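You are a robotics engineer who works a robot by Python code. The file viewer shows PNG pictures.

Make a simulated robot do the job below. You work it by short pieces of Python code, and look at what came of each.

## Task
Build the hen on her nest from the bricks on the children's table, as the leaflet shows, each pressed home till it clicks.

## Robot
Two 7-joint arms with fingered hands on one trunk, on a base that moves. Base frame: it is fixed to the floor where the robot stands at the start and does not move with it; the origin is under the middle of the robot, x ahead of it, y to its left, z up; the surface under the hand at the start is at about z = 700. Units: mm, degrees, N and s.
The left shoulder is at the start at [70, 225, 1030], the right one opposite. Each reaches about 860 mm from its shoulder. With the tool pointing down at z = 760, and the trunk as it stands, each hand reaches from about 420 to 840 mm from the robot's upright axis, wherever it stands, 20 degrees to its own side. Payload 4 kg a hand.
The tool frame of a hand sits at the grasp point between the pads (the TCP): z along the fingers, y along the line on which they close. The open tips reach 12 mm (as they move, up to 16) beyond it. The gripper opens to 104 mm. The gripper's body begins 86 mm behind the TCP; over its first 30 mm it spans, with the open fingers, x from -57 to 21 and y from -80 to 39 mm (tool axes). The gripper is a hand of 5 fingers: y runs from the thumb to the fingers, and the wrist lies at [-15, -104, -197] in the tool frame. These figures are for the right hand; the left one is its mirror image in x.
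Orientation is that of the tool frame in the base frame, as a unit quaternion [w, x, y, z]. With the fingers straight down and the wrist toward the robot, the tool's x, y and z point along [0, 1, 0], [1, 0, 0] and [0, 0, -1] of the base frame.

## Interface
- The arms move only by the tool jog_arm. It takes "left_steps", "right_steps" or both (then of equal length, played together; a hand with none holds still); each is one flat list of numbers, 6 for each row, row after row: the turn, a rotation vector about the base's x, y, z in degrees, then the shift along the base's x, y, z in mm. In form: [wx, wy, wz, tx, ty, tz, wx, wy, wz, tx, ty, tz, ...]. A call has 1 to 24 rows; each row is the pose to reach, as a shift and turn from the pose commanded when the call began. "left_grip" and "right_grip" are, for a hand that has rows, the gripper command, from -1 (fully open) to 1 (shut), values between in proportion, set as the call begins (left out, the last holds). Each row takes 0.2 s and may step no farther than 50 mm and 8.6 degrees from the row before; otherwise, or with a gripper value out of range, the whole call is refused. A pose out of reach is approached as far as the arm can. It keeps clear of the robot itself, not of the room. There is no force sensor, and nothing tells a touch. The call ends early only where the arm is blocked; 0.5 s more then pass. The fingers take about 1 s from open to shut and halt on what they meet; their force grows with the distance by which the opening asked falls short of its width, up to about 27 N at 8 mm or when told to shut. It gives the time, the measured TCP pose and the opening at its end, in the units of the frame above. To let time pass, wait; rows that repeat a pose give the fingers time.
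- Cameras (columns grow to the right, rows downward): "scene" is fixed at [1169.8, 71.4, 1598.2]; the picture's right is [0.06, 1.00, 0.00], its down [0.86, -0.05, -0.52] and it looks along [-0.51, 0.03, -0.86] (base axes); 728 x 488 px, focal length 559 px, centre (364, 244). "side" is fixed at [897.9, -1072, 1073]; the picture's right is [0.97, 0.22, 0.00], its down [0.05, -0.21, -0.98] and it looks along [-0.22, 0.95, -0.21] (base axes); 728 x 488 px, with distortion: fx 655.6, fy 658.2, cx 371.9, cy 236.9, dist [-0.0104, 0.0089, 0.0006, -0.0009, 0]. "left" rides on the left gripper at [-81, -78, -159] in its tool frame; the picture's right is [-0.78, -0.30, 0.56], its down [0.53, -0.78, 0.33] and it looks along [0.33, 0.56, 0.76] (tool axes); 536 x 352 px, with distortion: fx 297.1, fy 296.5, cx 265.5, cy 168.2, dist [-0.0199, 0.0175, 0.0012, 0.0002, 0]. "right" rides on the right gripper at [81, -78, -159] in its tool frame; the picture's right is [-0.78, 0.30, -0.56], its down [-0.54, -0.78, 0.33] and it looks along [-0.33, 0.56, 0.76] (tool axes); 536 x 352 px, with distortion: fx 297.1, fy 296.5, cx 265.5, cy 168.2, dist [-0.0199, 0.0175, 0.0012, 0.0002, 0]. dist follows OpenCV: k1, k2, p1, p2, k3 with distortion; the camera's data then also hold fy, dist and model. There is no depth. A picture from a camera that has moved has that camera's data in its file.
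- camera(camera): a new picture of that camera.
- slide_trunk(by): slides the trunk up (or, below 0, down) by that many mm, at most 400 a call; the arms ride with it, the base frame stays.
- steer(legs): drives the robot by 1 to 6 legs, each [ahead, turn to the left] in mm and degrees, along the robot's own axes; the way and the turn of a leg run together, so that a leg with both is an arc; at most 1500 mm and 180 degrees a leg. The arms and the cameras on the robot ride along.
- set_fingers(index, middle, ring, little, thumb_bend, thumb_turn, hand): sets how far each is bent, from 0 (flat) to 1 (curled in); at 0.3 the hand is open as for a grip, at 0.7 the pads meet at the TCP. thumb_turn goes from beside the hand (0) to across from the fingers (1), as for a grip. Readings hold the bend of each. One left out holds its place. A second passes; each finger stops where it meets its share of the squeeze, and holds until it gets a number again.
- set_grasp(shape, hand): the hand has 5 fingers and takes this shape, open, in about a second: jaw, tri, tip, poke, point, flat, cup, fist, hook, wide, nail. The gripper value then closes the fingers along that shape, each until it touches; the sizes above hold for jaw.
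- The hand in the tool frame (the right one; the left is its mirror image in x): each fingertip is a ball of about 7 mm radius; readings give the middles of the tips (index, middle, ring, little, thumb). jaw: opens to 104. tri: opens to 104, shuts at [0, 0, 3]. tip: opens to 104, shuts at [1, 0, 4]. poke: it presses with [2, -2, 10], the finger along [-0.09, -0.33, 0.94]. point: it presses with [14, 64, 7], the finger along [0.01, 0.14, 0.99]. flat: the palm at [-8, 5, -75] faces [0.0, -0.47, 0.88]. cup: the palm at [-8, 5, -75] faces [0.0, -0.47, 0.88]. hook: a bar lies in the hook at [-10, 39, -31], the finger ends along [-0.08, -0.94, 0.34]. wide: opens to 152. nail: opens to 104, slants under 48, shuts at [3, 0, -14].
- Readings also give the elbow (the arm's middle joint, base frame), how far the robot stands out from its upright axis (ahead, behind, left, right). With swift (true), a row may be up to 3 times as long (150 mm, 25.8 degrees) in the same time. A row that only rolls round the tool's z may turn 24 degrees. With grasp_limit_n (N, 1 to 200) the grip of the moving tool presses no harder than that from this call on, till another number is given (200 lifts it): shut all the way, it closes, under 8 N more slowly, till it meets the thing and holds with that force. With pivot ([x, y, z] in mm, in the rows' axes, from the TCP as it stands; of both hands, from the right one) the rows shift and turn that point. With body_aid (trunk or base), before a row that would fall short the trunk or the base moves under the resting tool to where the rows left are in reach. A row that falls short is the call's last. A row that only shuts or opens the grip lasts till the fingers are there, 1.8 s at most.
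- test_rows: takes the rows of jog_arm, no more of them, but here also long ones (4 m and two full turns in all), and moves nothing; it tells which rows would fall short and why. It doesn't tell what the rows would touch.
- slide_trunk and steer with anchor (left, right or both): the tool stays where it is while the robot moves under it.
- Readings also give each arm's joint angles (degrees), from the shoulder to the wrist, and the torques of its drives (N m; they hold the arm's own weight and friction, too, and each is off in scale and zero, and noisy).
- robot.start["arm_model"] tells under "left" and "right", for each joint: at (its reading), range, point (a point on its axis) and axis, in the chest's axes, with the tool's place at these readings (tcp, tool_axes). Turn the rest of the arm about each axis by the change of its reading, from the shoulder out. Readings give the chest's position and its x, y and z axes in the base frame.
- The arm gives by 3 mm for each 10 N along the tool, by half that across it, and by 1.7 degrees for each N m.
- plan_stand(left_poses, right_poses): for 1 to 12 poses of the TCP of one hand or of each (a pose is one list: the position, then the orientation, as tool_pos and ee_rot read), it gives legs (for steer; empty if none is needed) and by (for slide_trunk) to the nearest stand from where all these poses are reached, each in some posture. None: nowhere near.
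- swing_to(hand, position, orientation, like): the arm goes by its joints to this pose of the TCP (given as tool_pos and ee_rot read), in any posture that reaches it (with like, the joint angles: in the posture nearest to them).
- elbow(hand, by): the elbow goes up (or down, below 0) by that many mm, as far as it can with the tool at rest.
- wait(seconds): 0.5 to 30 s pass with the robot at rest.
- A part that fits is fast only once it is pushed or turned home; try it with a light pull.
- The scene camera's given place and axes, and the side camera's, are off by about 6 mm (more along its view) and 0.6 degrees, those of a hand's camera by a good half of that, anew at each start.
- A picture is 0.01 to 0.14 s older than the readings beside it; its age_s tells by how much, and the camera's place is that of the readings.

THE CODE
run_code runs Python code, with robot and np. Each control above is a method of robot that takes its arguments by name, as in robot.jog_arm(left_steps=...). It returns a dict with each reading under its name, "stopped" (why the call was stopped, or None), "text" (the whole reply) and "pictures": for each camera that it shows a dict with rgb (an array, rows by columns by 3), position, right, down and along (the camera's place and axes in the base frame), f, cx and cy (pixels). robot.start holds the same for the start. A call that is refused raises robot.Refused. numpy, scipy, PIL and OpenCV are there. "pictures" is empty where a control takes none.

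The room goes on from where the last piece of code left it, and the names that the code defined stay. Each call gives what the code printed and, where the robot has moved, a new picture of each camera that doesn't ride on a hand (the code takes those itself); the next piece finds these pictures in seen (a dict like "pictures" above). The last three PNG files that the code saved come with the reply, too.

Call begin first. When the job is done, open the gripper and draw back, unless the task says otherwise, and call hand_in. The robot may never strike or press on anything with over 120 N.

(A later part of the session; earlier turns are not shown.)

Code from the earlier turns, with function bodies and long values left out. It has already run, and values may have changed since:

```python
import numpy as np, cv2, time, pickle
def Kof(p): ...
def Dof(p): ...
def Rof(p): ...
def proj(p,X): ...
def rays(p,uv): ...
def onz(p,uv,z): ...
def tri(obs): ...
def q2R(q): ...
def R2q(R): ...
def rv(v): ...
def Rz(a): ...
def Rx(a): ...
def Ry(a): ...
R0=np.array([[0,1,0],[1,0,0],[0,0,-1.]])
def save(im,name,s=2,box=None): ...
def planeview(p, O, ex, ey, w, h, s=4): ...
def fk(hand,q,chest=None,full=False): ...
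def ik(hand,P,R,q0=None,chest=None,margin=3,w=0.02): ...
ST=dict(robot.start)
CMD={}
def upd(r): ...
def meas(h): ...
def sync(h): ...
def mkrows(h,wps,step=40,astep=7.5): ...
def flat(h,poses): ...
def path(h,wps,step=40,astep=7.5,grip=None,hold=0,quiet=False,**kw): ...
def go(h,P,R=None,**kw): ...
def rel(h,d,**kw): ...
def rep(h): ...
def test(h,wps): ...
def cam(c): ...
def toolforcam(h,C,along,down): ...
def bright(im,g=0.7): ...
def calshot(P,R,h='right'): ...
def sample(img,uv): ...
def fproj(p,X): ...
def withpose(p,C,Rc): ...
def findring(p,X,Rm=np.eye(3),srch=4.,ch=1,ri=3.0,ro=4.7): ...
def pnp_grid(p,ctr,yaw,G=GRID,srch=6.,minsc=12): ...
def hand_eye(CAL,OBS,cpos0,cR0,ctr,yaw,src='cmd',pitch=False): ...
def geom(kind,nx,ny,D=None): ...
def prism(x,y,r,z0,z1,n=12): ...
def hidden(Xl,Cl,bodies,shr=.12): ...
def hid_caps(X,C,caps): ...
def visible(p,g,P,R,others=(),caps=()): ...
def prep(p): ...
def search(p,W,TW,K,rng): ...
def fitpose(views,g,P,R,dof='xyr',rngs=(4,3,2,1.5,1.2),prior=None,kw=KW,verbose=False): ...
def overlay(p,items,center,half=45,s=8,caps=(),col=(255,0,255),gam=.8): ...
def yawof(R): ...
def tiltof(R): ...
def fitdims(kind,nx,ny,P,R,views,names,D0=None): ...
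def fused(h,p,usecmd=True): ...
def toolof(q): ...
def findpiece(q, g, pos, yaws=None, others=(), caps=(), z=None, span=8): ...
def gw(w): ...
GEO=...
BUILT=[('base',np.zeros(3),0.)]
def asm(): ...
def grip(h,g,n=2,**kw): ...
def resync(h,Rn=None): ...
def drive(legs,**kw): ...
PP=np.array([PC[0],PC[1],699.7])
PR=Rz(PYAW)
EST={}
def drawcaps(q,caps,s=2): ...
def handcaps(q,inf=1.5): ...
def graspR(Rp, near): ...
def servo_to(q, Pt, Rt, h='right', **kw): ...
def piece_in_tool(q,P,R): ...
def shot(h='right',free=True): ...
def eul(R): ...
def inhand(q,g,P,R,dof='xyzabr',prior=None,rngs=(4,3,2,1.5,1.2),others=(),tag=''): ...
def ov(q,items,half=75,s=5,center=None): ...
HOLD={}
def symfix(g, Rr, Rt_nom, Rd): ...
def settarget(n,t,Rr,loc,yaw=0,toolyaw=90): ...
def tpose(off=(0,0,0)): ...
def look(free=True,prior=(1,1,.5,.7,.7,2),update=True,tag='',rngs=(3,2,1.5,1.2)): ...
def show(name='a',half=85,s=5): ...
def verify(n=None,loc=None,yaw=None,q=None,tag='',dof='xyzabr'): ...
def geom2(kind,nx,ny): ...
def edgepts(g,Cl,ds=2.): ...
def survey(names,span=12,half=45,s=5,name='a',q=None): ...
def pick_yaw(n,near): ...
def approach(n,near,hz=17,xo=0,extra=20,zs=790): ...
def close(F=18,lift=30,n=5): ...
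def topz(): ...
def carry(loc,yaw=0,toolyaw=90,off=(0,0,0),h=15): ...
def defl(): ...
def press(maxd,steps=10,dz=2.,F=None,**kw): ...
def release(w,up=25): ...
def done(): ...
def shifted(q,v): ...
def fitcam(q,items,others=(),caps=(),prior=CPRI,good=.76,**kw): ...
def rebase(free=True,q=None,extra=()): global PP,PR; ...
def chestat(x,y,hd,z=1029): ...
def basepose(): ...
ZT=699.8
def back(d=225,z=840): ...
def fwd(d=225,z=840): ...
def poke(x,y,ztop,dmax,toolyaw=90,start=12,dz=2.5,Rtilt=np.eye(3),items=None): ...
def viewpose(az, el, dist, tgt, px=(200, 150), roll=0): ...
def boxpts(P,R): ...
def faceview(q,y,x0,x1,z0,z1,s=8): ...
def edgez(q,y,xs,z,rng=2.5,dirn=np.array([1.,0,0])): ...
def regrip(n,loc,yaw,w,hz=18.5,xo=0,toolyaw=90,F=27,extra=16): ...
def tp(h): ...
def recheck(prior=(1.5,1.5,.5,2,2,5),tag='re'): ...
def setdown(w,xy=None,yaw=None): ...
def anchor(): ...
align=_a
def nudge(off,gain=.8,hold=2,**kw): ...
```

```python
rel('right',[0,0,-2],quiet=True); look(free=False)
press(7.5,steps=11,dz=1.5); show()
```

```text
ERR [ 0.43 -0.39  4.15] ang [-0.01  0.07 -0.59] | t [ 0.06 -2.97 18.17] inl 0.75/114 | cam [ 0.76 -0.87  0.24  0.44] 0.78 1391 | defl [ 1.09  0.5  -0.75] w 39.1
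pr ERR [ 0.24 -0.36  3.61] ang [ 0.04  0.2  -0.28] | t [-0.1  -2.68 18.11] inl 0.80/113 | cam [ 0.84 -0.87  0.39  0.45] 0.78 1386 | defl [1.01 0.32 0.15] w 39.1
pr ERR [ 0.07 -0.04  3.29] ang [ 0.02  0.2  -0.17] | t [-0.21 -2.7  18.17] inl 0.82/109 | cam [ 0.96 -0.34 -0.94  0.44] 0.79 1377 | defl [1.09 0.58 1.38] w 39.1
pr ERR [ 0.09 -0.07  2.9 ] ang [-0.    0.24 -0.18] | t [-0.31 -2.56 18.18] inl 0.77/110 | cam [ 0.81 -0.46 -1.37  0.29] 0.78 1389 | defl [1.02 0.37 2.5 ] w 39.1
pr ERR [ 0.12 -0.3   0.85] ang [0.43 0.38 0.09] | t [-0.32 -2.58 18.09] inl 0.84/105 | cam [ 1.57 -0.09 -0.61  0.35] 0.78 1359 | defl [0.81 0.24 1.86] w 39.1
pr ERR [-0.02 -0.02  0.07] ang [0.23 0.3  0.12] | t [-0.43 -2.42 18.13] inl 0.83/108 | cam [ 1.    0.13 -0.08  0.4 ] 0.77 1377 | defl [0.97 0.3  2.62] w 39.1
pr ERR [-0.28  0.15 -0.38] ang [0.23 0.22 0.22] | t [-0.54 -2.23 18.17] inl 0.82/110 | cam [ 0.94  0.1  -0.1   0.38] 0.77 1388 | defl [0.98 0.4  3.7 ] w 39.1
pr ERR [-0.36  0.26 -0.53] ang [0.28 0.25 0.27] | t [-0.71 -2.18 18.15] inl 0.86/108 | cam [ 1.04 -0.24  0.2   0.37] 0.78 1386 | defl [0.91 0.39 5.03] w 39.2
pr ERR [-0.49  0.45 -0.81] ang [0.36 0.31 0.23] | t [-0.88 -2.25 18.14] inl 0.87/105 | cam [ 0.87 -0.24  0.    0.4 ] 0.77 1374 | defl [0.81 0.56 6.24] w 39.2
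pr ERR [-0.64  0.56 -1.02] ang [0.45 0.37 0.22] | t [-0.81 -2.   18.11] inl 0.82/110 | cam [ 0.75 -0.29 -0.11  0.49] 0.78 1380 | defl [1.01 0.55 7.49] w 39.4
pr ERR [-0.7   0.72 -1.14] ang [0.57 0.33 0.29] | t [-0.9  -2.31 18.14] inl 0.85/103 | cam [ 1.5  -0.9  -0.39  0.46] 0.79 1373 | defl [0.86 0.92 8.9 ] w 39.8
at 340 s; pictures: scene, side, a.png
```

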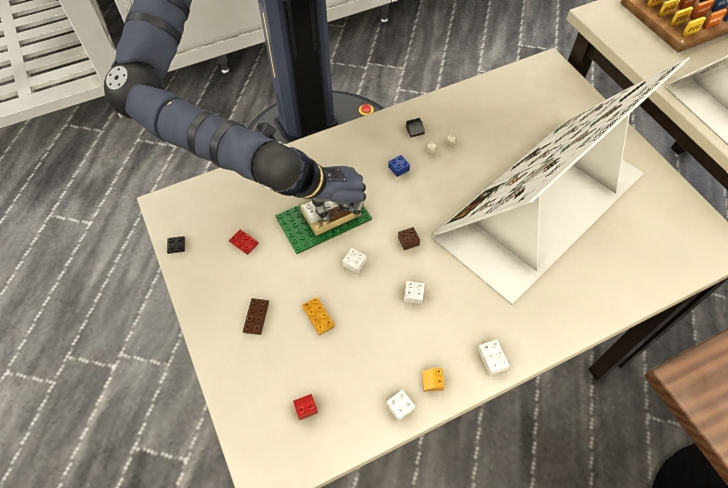

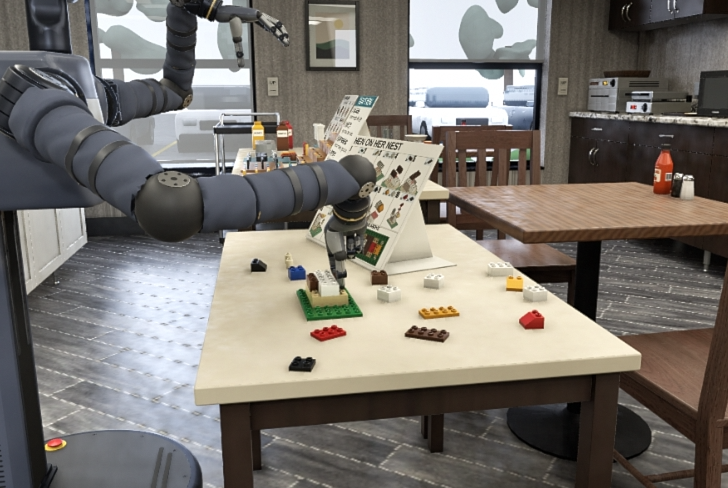

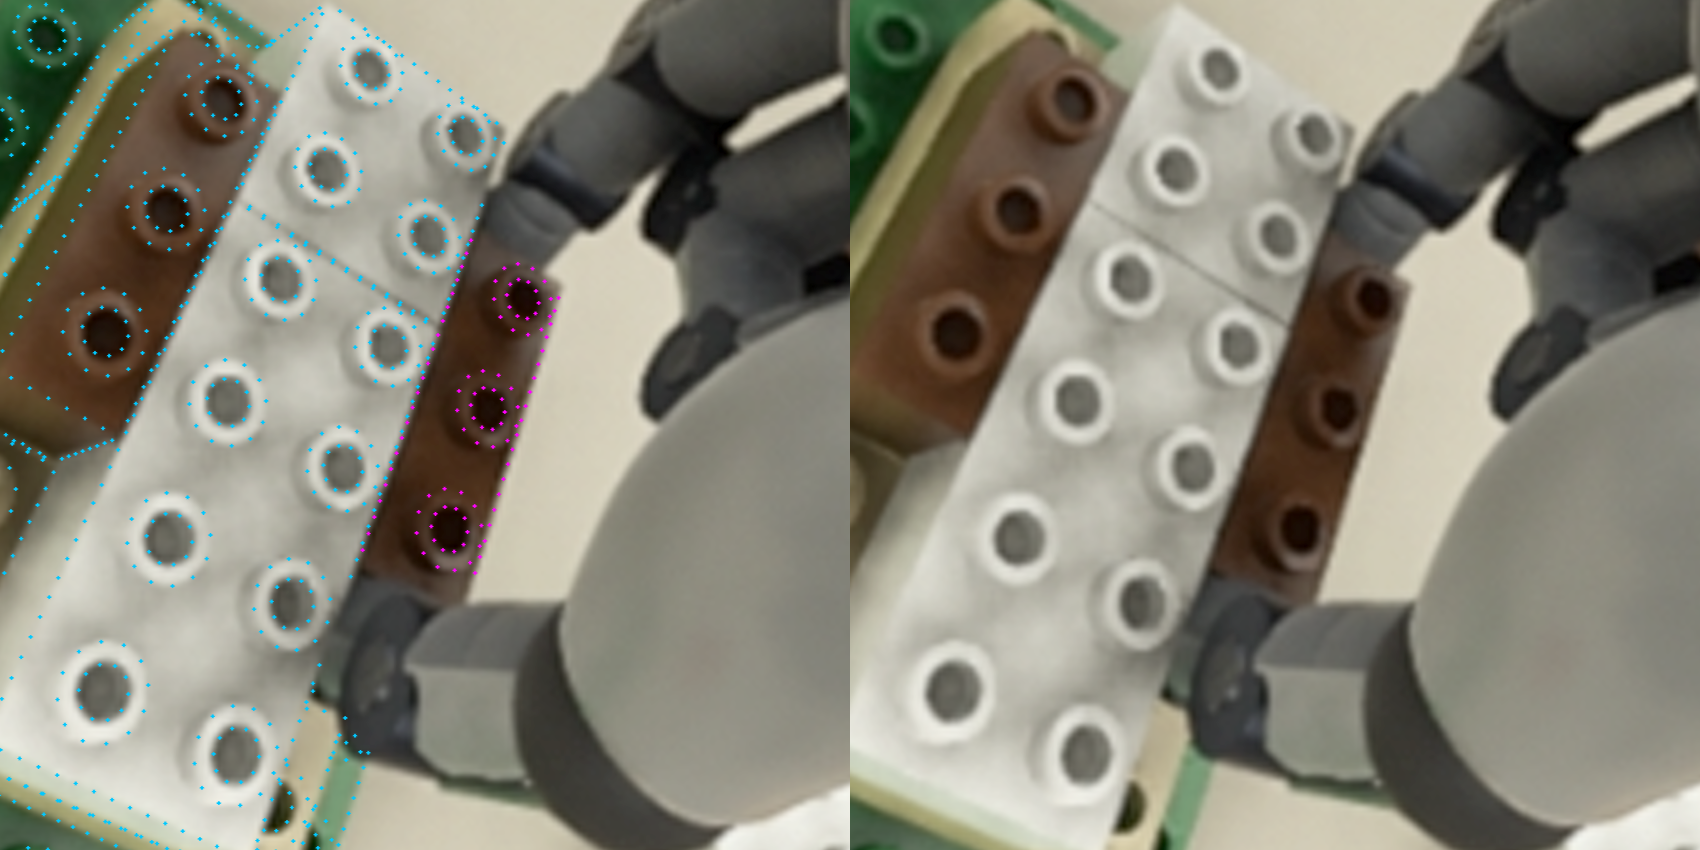

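```python
release(62); done(); rebase()
for n_,t_,y_ in BUILT[-2:]: verify(n_,t_,y_)
rel('right',[0,0,50],quiet=True); grip('right',.7,grasp_limit_n=200)
def lowview(zc=30,dist=235,az=-90,el=15,roll=-55,px=(130,200),xc=0):
    P,R=viewpose(az,el,dist,[xc,0,zc],px,roll); c=CMD['right'][0]; zt=max(topz()+70,P[2]+40)
    r=path('right',[([c[0],c[1],max(zt,c[2])],None),([P[0],P[1],zt],Rz(30)@R0),([P[0],P[1],zt],R),(P,R)],quiet=True); assert not r['stopped']
    q=shot(); q,info=fitcam(q,asm(),(),handcaps(q),good=.7); print(info); return q
def leave():
    c=CMD['right'][0]; zt=max(topz()+70,c[2]+40); path('right',[([c[0],c[1],zt],None),([c[0],c[1],zt],Rz(30)@R0)],quiet=True)
q=lowview()
for nm,y,x0,x1,z in [('tan top',-31.8,-62,30,25.6),('wing top',-31.8,-46,-2,44.8),('w top',-15.8,2,30,44.8),('wA top',-15.8,-62,-52,44.8)]:
    dz,st=edgez(q,y,np.linspace(x0,x1,13),z); print(nm,'med %.2f'%np.median(dz),np.round(dz,1),int(np.median(st)))
save(bright(faceview(q,-32,-90,90,-15,75)),'b',1)
```

```text
b13B 6dof [-0.32 -0.   -0.44] [-0.27  0.15  0.16] inl 0.86 | z only -0.20 inl 0.89 | cam [ 0.25  1.55 -0.87  0.38] 0.82
plate [563.06  18.5  699.2 ] -64.05 0.82 [ 0.3   1.51 -0.63  0.31 -0.04  0.37]
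 b13A 6dof [-0.91  0.65 -1.22] [-0.26  1.33 -0.1 ] inl 0.87 | z only 0.91 inl 0.60 | cam [ 0.09  0.02 -0.55 -0.01] 0.84
 b13B 6dof [-0.7   0.43 -1.11] [0.01 0.4  0.26] inl 0.88 | z only -0.20 inl 0.87 | cam [ 0.   -0.   -0.49  0.04] 0.82
{'n': 1450, 'inl': 0.69, 'd': array([ 1.39, -0.28, -1.14, -0.01,  0.07,  0.15]), 'sd': array([0.17, 0.08, 0.08, 0.05, 0.05, 0.09])}
tan top med 0.41 [-0.   0.4  0.7  0.4  0.3  0.4  0.7  0.5  0.8  1.4 -0.  -0.   0.3] 45
wing top med 0.35 [0.6 0.4 0.2 0.4 0.5 0.5 0.2 0.3 0.4 0.4 0.2 0.2 0.3] 49
w top med 0.08 [ 0.1  0.  -0.1 -0.   0.1  0.2  0.1  0.1  0.   1.   0.   0.2  0.1] 34
wA top med -0.25 [ 1.2 -0.2 -0.2 -0.2 -0.2 -0.2 -0.3 -0.3 -0.2 -0.3 -0.3 -0.3 -0.3] 31
at 351 s; pictures: scene, side, a.png, b.png
```

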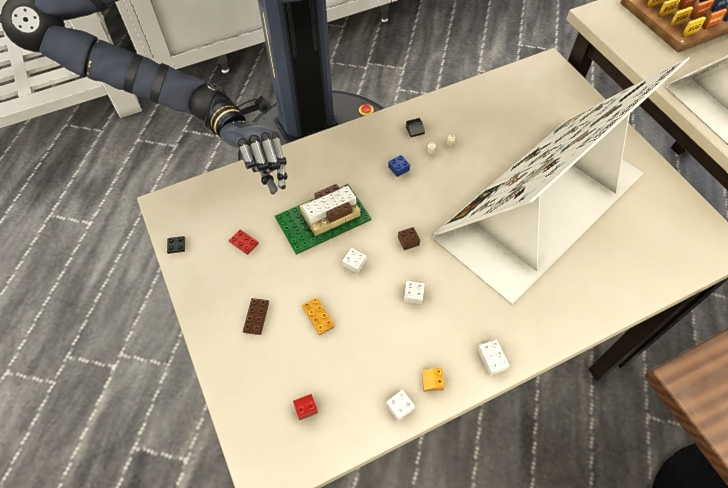

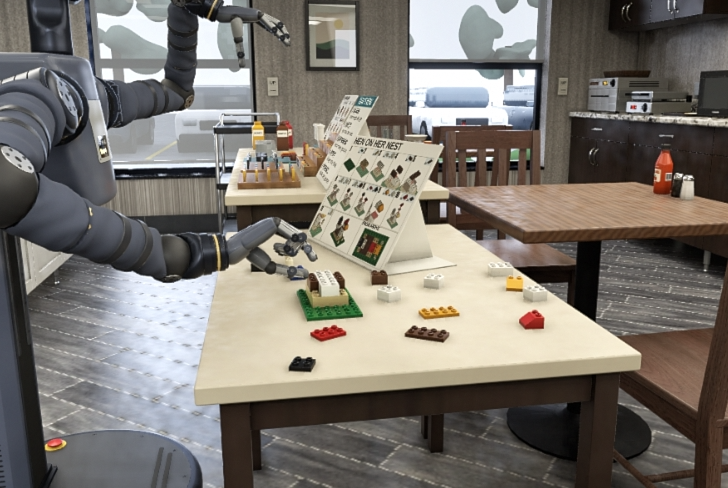

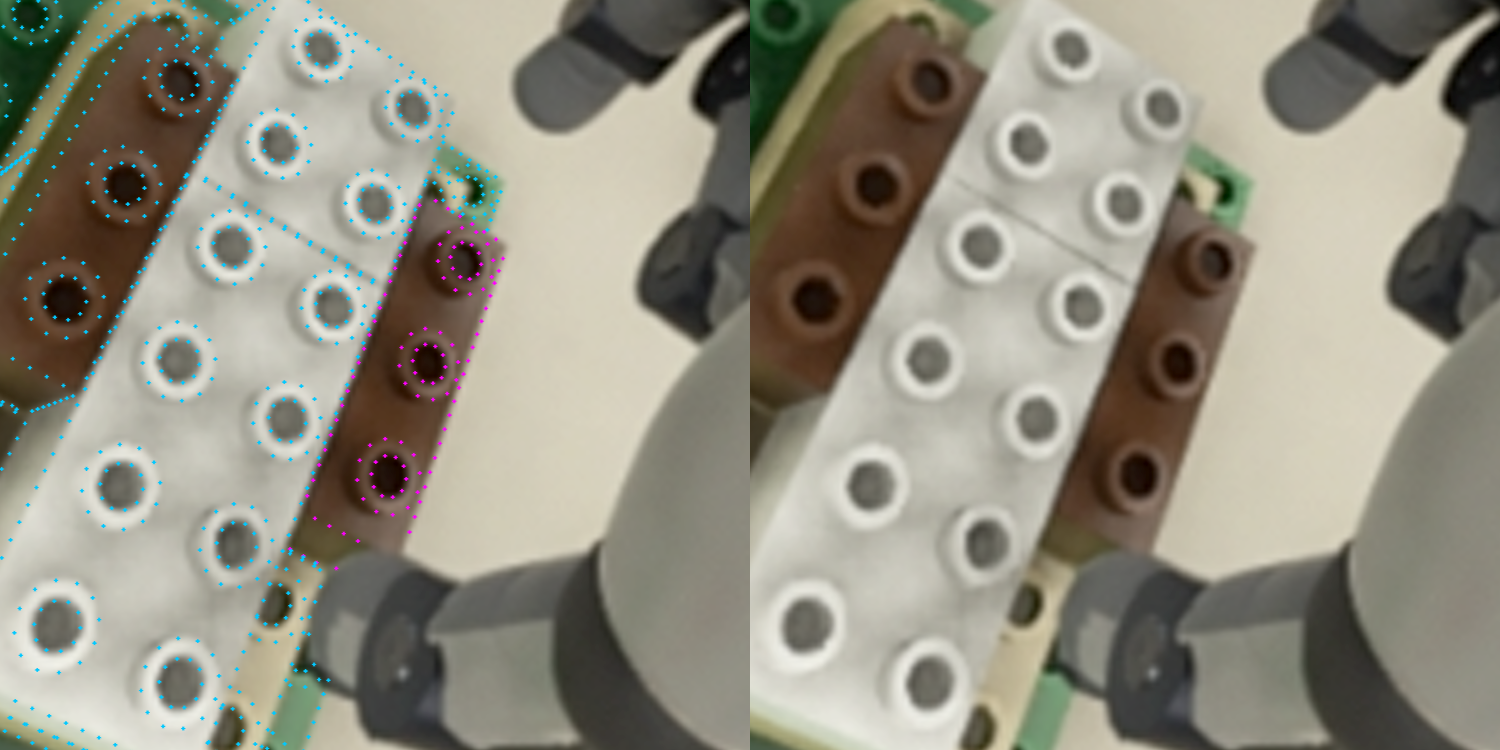

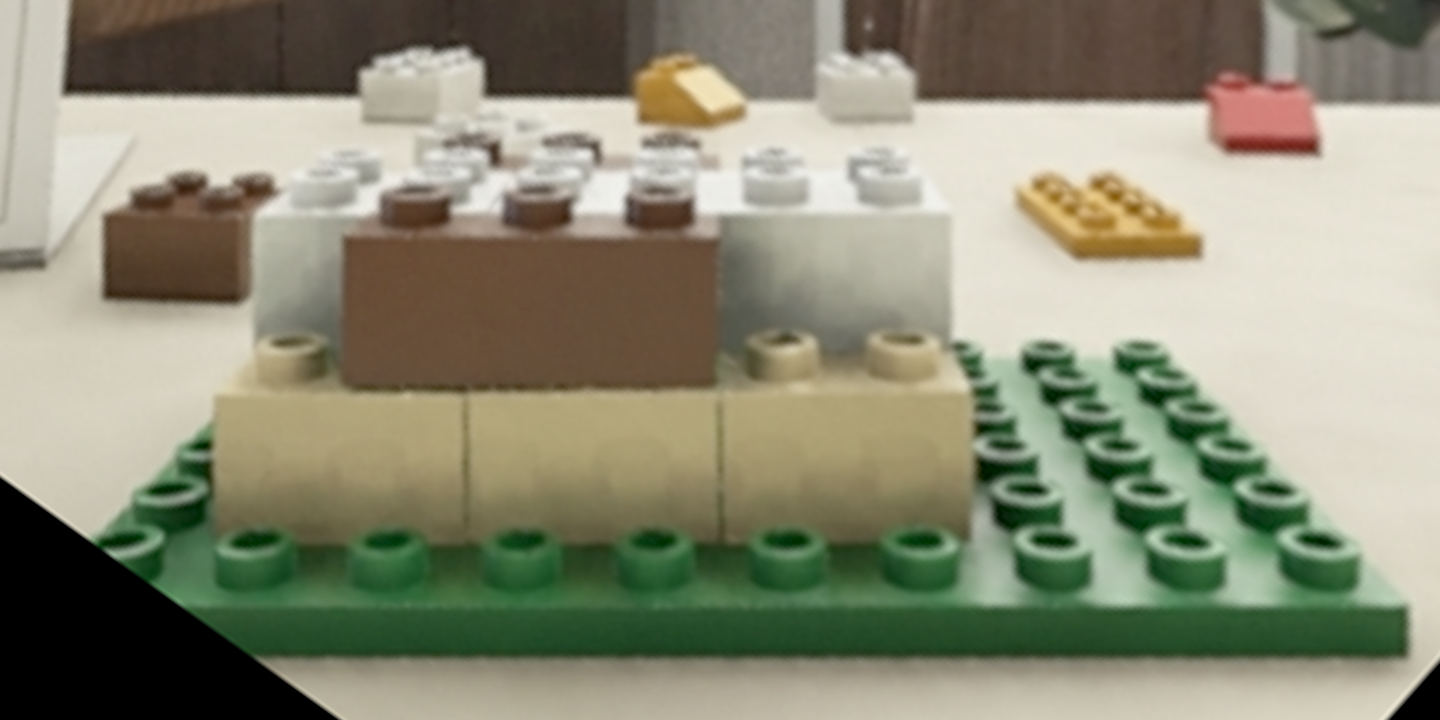

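```python
leave()
upd(robot.elbow(hand='right',by=60)); resync('right'); print(ST['right_elbow'])
upd(robot.set_grasp(shape='poke',hand='right'))
lib16=r'''
POKE=np.array([2.3,0.,3.])
def poke(x,y,ztop,dmax,toolyaw=90,start=12,dz=2.5,Rtilt=np.eye(3),items=None):
    Rt=PR@Rtilt@Rz(toolyaw)@R0; Pt=PP+PR@[x,y,ztop+7+start]-Rt@POKE; c=CMD['right'][0]
    if np.linalg.norm((c-Pt)[:2])>40 or c[2]>Pt[2]+30: go('right',[Pt[0],Pt[1],max(c[2],Pt[2])],Rt,quiet=True)
    go('right',Pt,Rt,step=15,quiet=True)
    q=shot(); q,info=fitcam(q,asm(),items or [],handcaps(q)); print('cam',info['d'],info['inl'])
    servo_to(q,Pt-[0,0,start-4],Rt,step=6,quiet=True); top=CMD['right']
    for k in range(14):
        rel('right',[0,0,-dz],quiet=True); q=shot(free=False); q,info=fitcam(q,asm(),items or [],handcaps(q),good=.6); P,R=toolof(q)
        d=P[2]-CMD['right'][0][2]; print('ball-bottom',PR.T@(P+R@POKE-PP)-[x,y,ztop+7],'defl %.1f'%d,q['tips'][0],info['inl'])
        if d>dmax: break
    path('right',[(top[0]+[0,0,1],None)],step=1.2,quiet=True); go('right',top[0]+[0,0,start],step=8,quiet=True); rebase()
'''
open('lib16.py','w').write(lib16); exec(lib16)
poke(-24,-24,49.1,7,toolyaw=180,dz=2)
poke(-40,-24,49.1,5,toolyaw=180,dz=2)
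go('right',CMD['right'][0]+PR@[0,30,10],quiet=True)
q,it,A=verify(*BUILT[-2]); save(np.hstack([ov(q,[it]+A),overlay(q,[],it[1]+[0,0,10],75,5)]),'a',1)
```

```text
[375.3, -419.3, 1015.7]
cam [ 0.15 -1.39  0.11  0.25 -0.1   0.15] 0.78
ball-bottom [-0.47  0.49  1.97] defl 0.4 [1.2 1.1 2.8] 0.77
ball-bottom [-1.26  0.72  1.46] defl 1.9 [ 2.  -1.   2.6] 0.78
ball-bottom [-1.69  1.04 -0.57] defl 1.8 [ 3.1 -0.3  2.5] 0.78
ball-bottom [-2.59  0.79 -1.7 ] defl 2.7 [ 1.7 -0.5  3.4] 0.8
ball-bottom [-2.58  0.55 -1.66] defl 4.7 [1.7 0.2 3.4] 0.8
ball-bottom [-3.04  0.82 -1.8 ] defl 6.6 [1.7 0.2 3.4] 0.8
ball-bottom [-3.48  0.87 -2.  ] defl 8.4 [ 1.2 -0.8  2.3] 0.8
plate [564.76  14.22 699.2 ] -63.47 0.83 [-1.5   4.62 -0.44  0.16 -0.01 -0.58]
cam [ 0.37 -0.16 -0.35  0.12 -0.03 -0.11] 0.81
ball-bottom [-0.66  0.77  1.96] defl -0.3 [ 1.7 -1.2  3.1] 0.78
ball-bottom [0.04 0.33 0.94] defl 0.7 [ 1.7 -1.2  3.1] 0.79
ball-bottom [-0.24  0.29  0.75] defl 2.5 [ 1.7 -1.2  3.1] 0.82
ball-bottom [-0.72  0.37  0.48] defl 4.2 [ 3.2 -2.4  2.3] 0.78
ball-bottom [-1.08  0.45  0.84] defl 6.6 [ 1.5 -1.4  1.9] 0.8
plate [564.59  13.89 699.2 ] -63.32 0.79 [ 0.23  0.42  0.03  0.2   0.02 -0.15]
 b13A 6dof [-0.97  1.04 -1.86] [ 1.09  0.51 -0.12] inl 0.85 | z only 0.78 inl 0.76 | cam [ 0.35  0.59 -0.72 -0.22] 0.77
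at 379 s; pictures: scene, side, a.png
```

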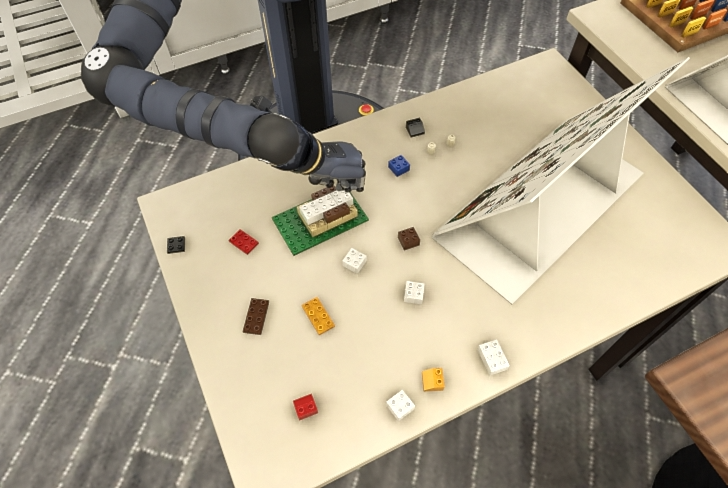

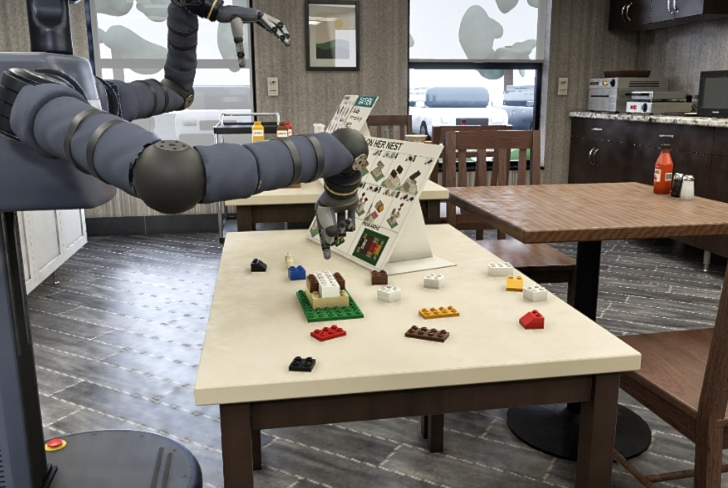

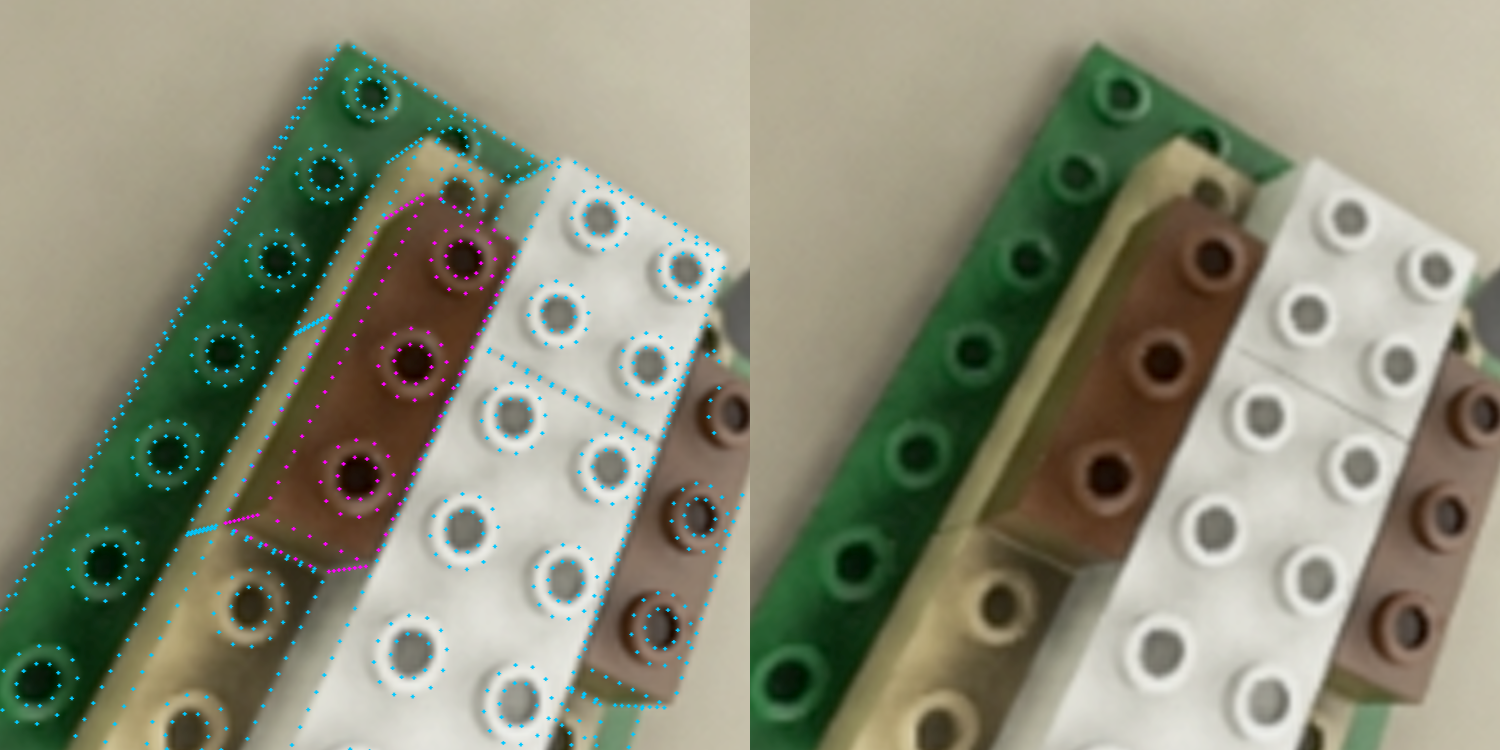

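```python
q=lowview()
for nm,y,x0,x1,z in [('tan top',-31.8,-62,30,25.6),('wing top',-31.8,-46,-2,44.8),('w top',-15.8,2,30,44.8),('wA top',-15.8,-62,-52,44.8)]:
    dz,st=edgez(q,y,np.linspace(x0,x1,13),z); print(nm,'med %.2f'%np.median(dz),np.round(dz,1),int(np.median(st)))
save(bright(faceview(q,-32,-90,90,-15,75)),'b',1)
```

```text
{'n': 1462, 'inl': 0.72, 'd': array([ 1.06,  0.1 , -0.44,  0.13,  0.2 ,  0.11]), 'sd': array([0.16, 0.08, 0.08, 0.05, 0.05, 0.09])}
tan top med 0.58 [0.  1.1 0.6 0.4 0.5 0.6 0.7 0.6 0.7 1.4 0.1 0.1 0.4] 54
wing top med -0.09 [-0.1 -0.1  0.9 -0.2 -0.1 -0.1  1.1 -0.1  0.   0.  -0.1 -0.2  0.1] 52
w top med 0.20 [ 0.1  0.1 -0.  -0.   0.2  0.2  0.2  0.2  0.1  1.2  0.   0.3  0.2] 30
wA top med -0.17 [ 1.3 -0.1 -0.2 -0.1 -0.1 -0.2 -0.3  0.8  0.8 -0.2 -0.2 -0.2 -0.2] 34
at 385 s; pictures: scene, side, b.png
```

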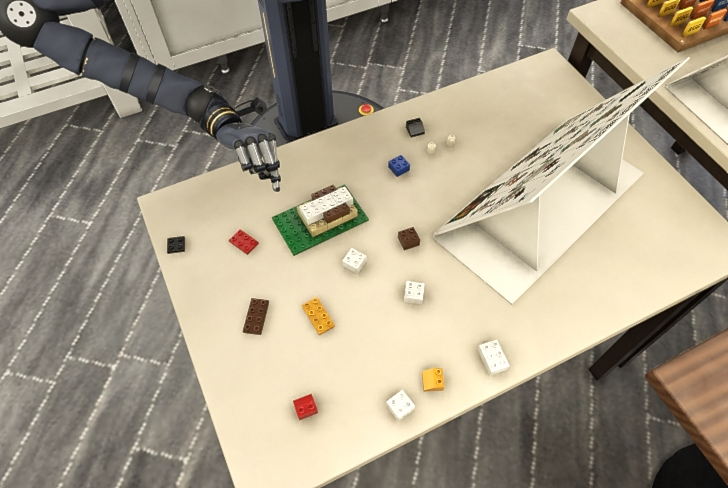

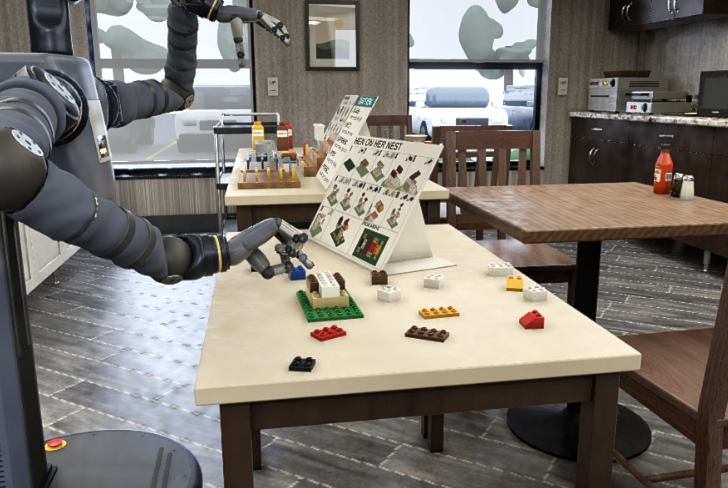

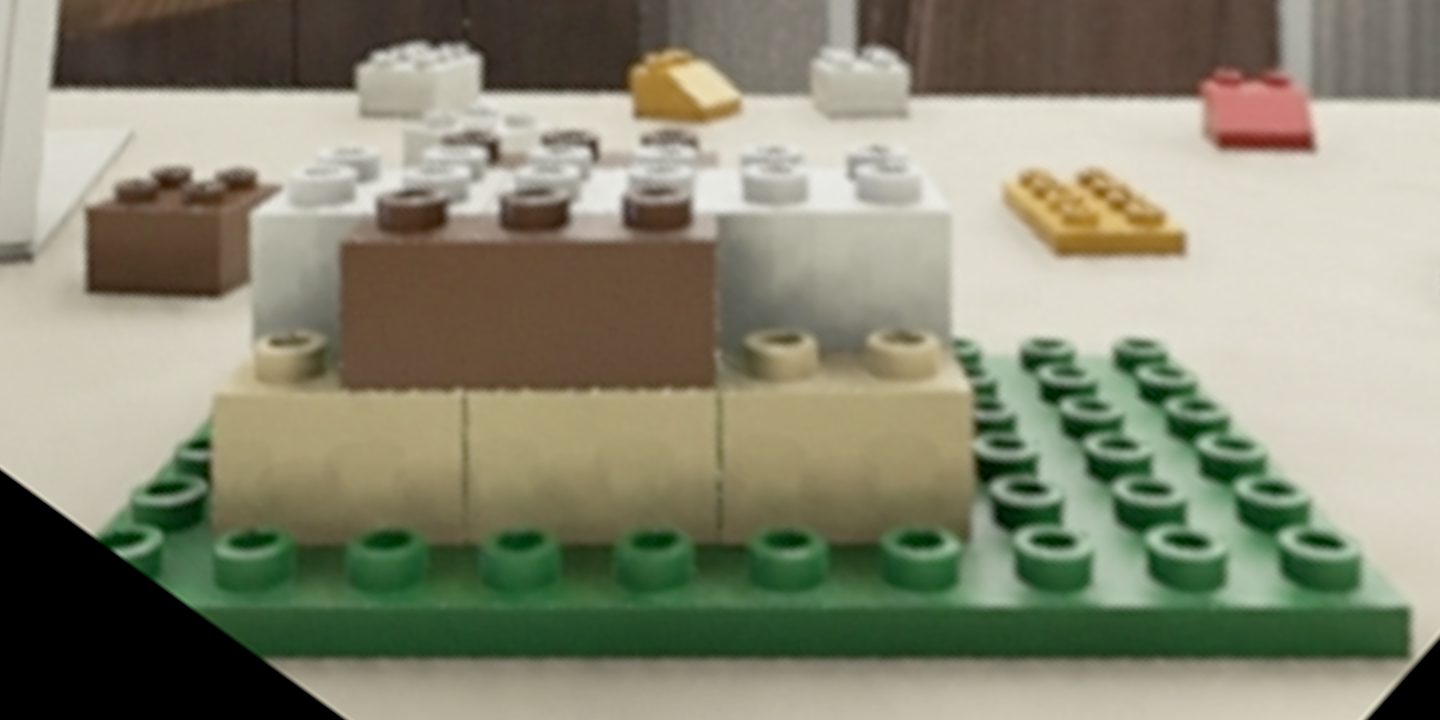

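```python
dz,st=edgez(q,31.8,[-47,-46,-33,-32,-31,-17,-16,-15,-2,-1],44.8); print('far wing',np.round(dz,1),st.astype(int))
leave()
upd(robot.elbow(hand='right',by=70)); resync('right'); print(ST['right_elbow'])
upd(robot.set_grasp(shape='tri',hand='right'))
approach('bplate',0,hz=14,extra=14)
for k in range(5):
    rel('right',[0,0,-1.2],quiet=True,hold=1); q=shot(free=False); P,R,t,Rr=inhand(q,GEO['bplate'],*EST['bplate'],'xyr'); print('cmd z',CMD['right'][0][2]-ZT,'meas',ST['right_tool_pos'][2]-ZT,q['tips'][[0,1,4]].ravel())
    if ST['right_tool_pos'][2]-CMD['right'][0][2]>1.8: break
save(np.hstack([ov(q,[(GEO['bplate'],P,R)]),overlay(q,[],P+[0,0,10],75,5)]),'a',1); save(cam('side'),'b',10,(390,290,470,350))
```

```text
far wing [-1.1  1.2 -0.1 -0.3 -0.7 -0.  -0.1 -0.1 -0.   0. ] [40 52 39 28 36 32 30 28 32 25]
[374.6, -420.1, 1033.8]
hover [761.16 -99.63 699.8 ] 79.3504134246798 0.9254237288135593 [72.0, 52.2, -81.5, 77.9, 45.6, -66.0, 70.2]
low in tool [ 0.16  1.21 17.29] [-0.01 -0.11 89.71] | world [760.45 -98.96 699.8 ] [-0.    0.   79.22] n 310 inl 0.79 sd [0.07 0.06 0.17]
at in tool [-0.25 -0.47 14.33] [-0.07  0.31 90.29] | world [759.47 -98.98 699.8 ] [-0.   0.  79.4] n 304 inl 0.82 sd [0.06 0.06 0.17]
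 in tool [-0.33 -0.39 12.29] [-0.12  0.36 90.25] | world [759.85 -98.99 699.8 ] [-0.    0.   79.38] n 304 inl 0.87 sd [0.06 0.06 0.17]
cmd z 12.59004971585307 meas 12.100000000000023 [  9.   46.    3.9  -9.2  44.6   3.6   0.1 -46.2   3.2]
 in tool [ 0.61 -0.66 11.99] [-0.13  0.35 90.27] | world [761.33 -99.17 699.8 ] [-0.    0.   79.42] n 304 inl 0.81 sd [0.06 0.06 0.17]
cmd z 11.390049715853024 meas 11.400000000000091 [  9.   46.    3.9  -9.2  44.6   3.6   0.1 -46.2   3.2]
 in tool [ 0.6 -0.7 11.7] [-0.08  0.44 90.29] | world [761.3  -99.24 699.8 ] [-0.    0.   79.43] n 302 inl 0.82 sd [0.06 0.06 0.17]
cmd z 10.190049715852979 meas 11.100000000000023 [  9.   46.    3.9  -9.2  44.6   3.6   0.1 -46.2   3.2]
 in tool [ 0.24 -0.55 11.6 ] [-0.03  0.56 90.28] | world [760.2  -97.79 699.8 ] [-0.    0.   79.37] n 309 inl 0.87 sd [0.06 0.06 0.16]
cmd z 8.990049715852933 meas 11.800000000000068 [  9.   46.    3.9  -8.6  45.5   3.5  -0.7 -46.4   2.2]
at 397 s; pictures: scene, side, a.png, b.png
```

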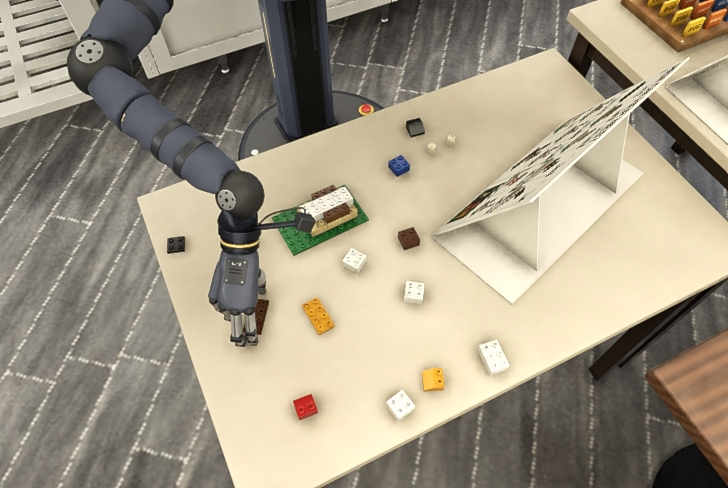

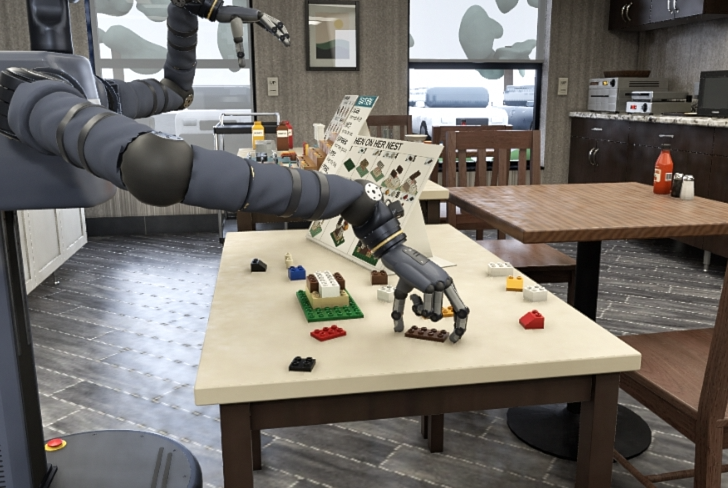

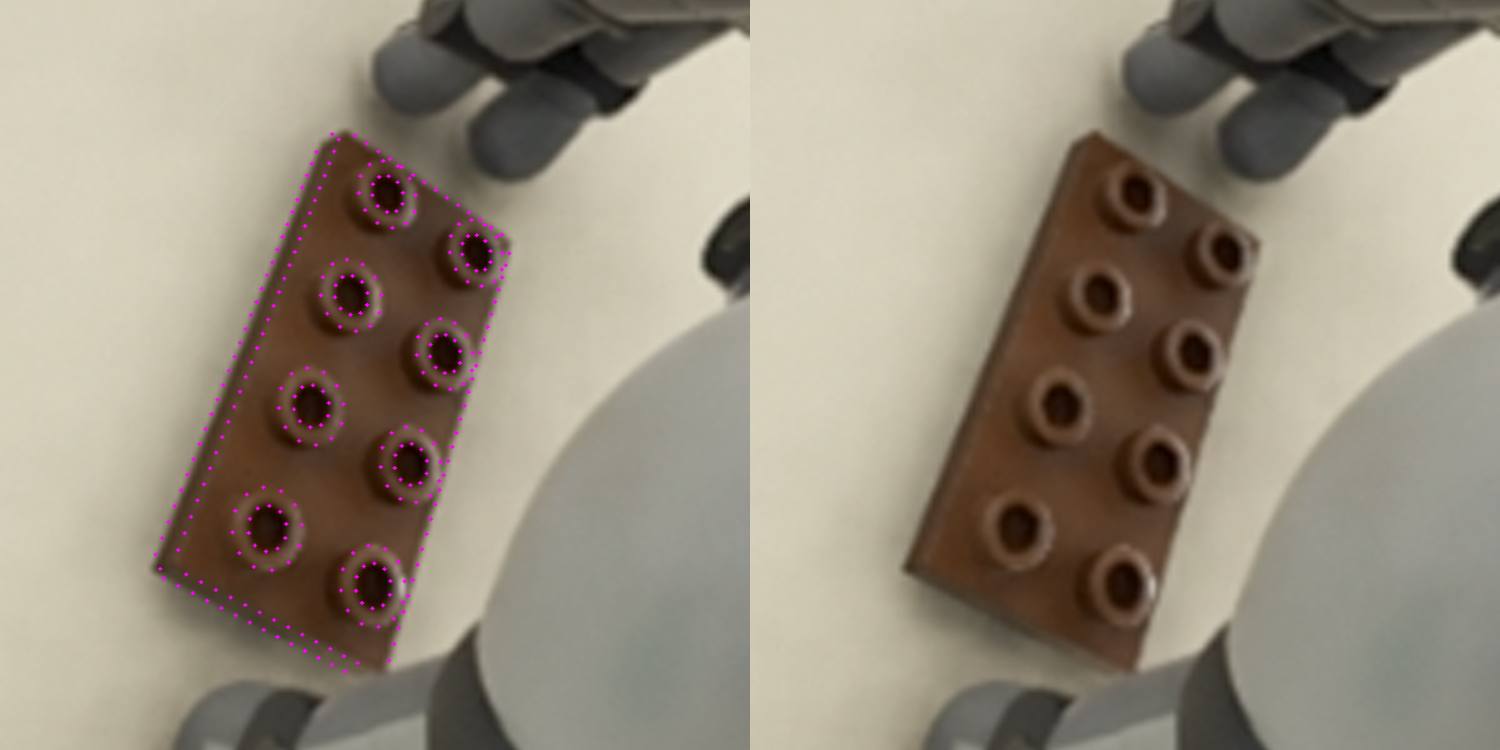

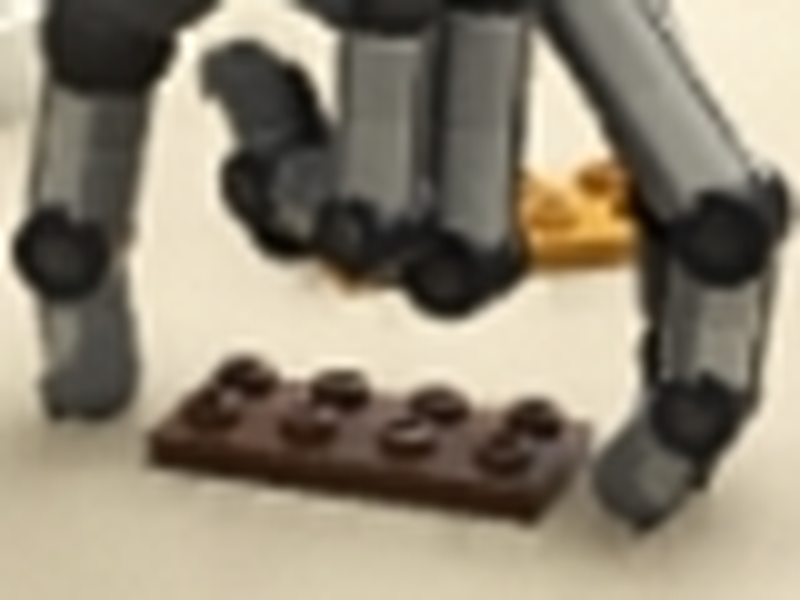

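```python
rel('right',[0,0,1.8],quiet=True,hold=1)
q=shot(free=False); P,R,t,Rr=inhand(q,GEO['bplate'],*EST['bplate'],'xyr'); HOLD.update(n='bplate',t=t,Rr=Rr)
close(F=14,lift=16,n=8); upd(robot.wait(seconds=1)); recheck(prior=(1,1,.5,1,1,2)); save(cam('side'),'a',10,(390,280,470,350))
```

```text
in tool [ 0.29 -0.33 11.75] [-0.19  0.41 90.18] | world [759.57 -98.72 699.8 ] [-0.    0.   79.43] n 298 inl 0.78 sd [0.06 0.06 0.17]
w 57.9 [[9.0, 35.4, 4.2], [-9.2, 34.9, 2.6]] [-0.6, -38.4, 2.8]
closed in tool [ 0.44 -1.88 11.96] [ 0.05  0.8  89.74] | world [757.91 -98.22 699.81] [ 0.31  0.35 79.  ] n 270 inl 0.76 sd [0.16 0.23 0.34 0.37 0.37 0.24]
lifted in tool [-0.07 -1.63 11.92] [ 0.02  0.73 89.33] | world [758.57 -99.2  714.96] [ 0.22  0.38 78.53] n 68 inl 0.57 sd [0.31 0.28 0.39 0.94 0.88 0.59]
re in tool [-0.3  -1.5  11.89] [-0.03  0.72 89.71] | world [758.68 -99.38 715.04] [ 0.17  0.36 78.92] n 55 inl 0.53 sd [0.29 0.3  0.48 0.94 0.93 0.53]
0.0 [8.7 4.7 4.2] [-0.4 -8.1  2.4]
at 403 s; pictures: scene, side, b.png, a.png
```

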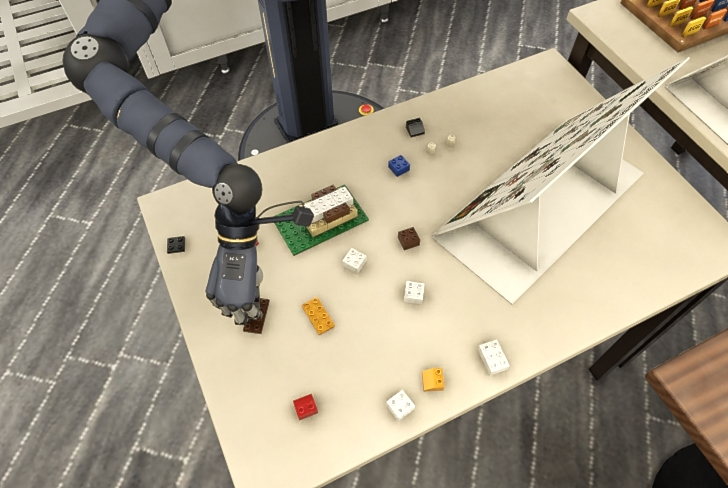

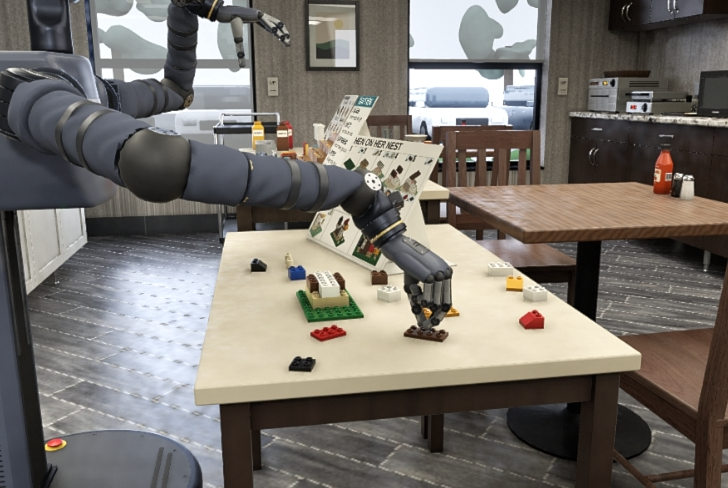

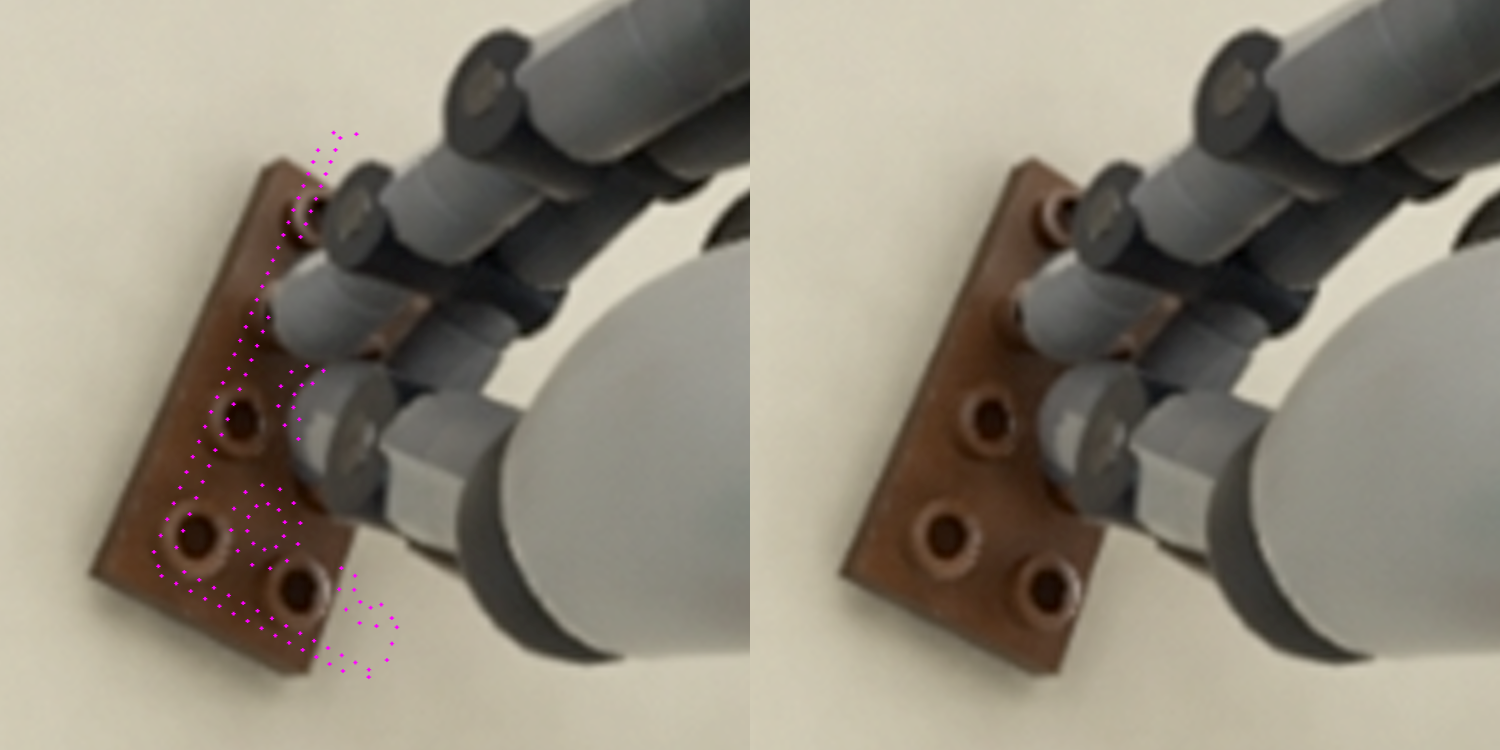

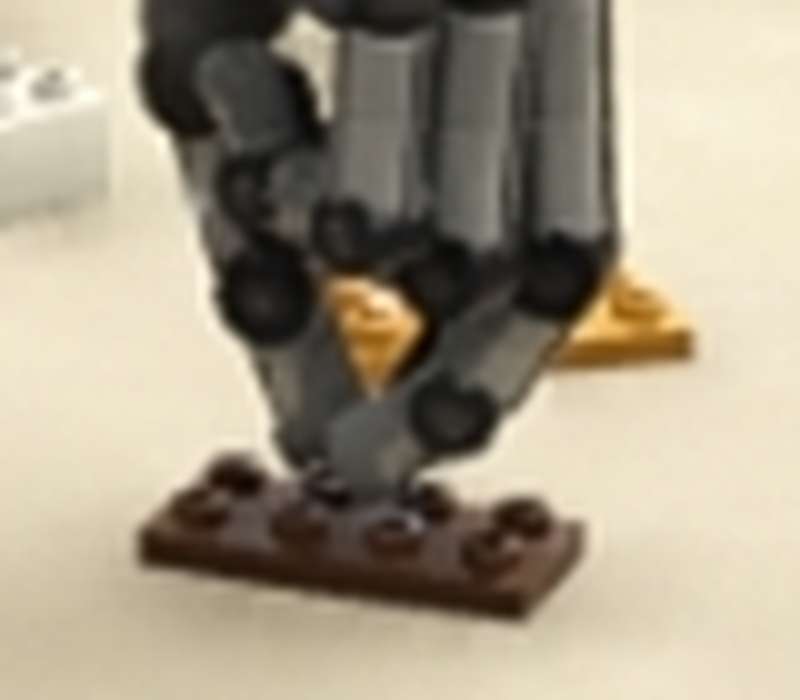

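```python
rel('right',[0,0,10],quiet=True,grip=gw(78),grasp_limit_n=200,hold=5)
def approach_plate(n,near,tilt=1.,extra=12,dn=1.5,tx=0,z0=14):
    g=GEO[n]
    q=shot(); P,R,info=findpiece(q,g,EST[n][0],yaws=[yawof(EST[n][1])+a for a in(-10,-5,0,5,10)],caps=handcaps(q),span=6); EST[n]=(P,R)
    for h in(z0+4,z0):
        Rt=Rz(pick_yaw(n,near))@R0@Rx(-tilt); servo_to(q,P+[0,0,h]-Rt@[tx,0,0],Rt,step=8,quiet=True,hold=1)
        q=shot(); P,R,t,Rr=inhand(q,g,P,R,'xyr'); EST[n]=(P,R)
    Pt,Rt=toolof(q); print('tip heights',(q['tips'][[0,1,4]]@Rt.T+Pt)[:,2]-ZT)
    return q
q=approach_plate('bplate',0,tilt=1.)
rel('right',[0,0,-4.3],quiet=True,step=2,hold=1)
q=shot(free=False); P,R,t,Rr=inhand(q,GEO['bplate'],*EST['bplate'],'xyr'); HOLD.update(n='bplate',t=t,Rr=Rr); Pt,Rt=toolof(q); print('tip heights',(q['tips'][[0,1,4]]@Rt.T+Pt)[:,2]-ZT,Pt[2]-CMD['right'][0][2])
r=grip('right',1,n=8,grasp_limit_n=5); print(r['right_width'])
q=shot(free=False); P,R,t,Rr=inhand(q,GEO['bplate'],P,R,'xyr'); HOLD.update(n='bplate',t=t,Rr=Rr,tz0=t[2]); Pt,Rt=toolof(q); print('tips',q['tips'][[0,1,4]].ravel(),(q['tips'][[0,1,4]]@Rt.T+Pt)[:,2]-ZT)
save(cam('side'),'a',10,(390,280,470,350))
```

```text
in tool [-0.21 -0.34 17.83] [ 0.24  0.89 89.91] | world [758.23 -96.99 699.8 ] [-0.    0.   79.03] n 309 inl 0.71 sd [0.07 0.06 0.18]
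 in tool [-0.51  0.63 14.43] [-0.14  0.82 90.38] | world [758.41 -98.08 699.8 ] [-0.    0.   79.16] n 308 inl 0.80 sd [0.06 0.06 0.17]
tip heights [11.5  10.46 10.36]
 in tool [-1.73  1.39 12.47] [-0.2   0.65 90.31] | world [757.96 -98.31 699.8 ] [-0.    0.   79.02] n 298 inl 0.88 sd [0.06 0.06 0.17]
tip heights [8.26 9.3  7.27] 2.587037654274013
56.7
 in tool [-0.72 -0.68 11.68] [-0.18  0.85 88.85] | world [756.9  -96.41 699.8 ] [-0.    0.   77.55] n 168 inl 0.49 sd [0.2  0.09 0.29]
tips [  9.2  33.6   3.5  -8.5  34.5   4.8   0.6 -40.1   2.7] [8.72 7.38 8.4 ]
at 409 s; pictures: scene, side, a.png
```

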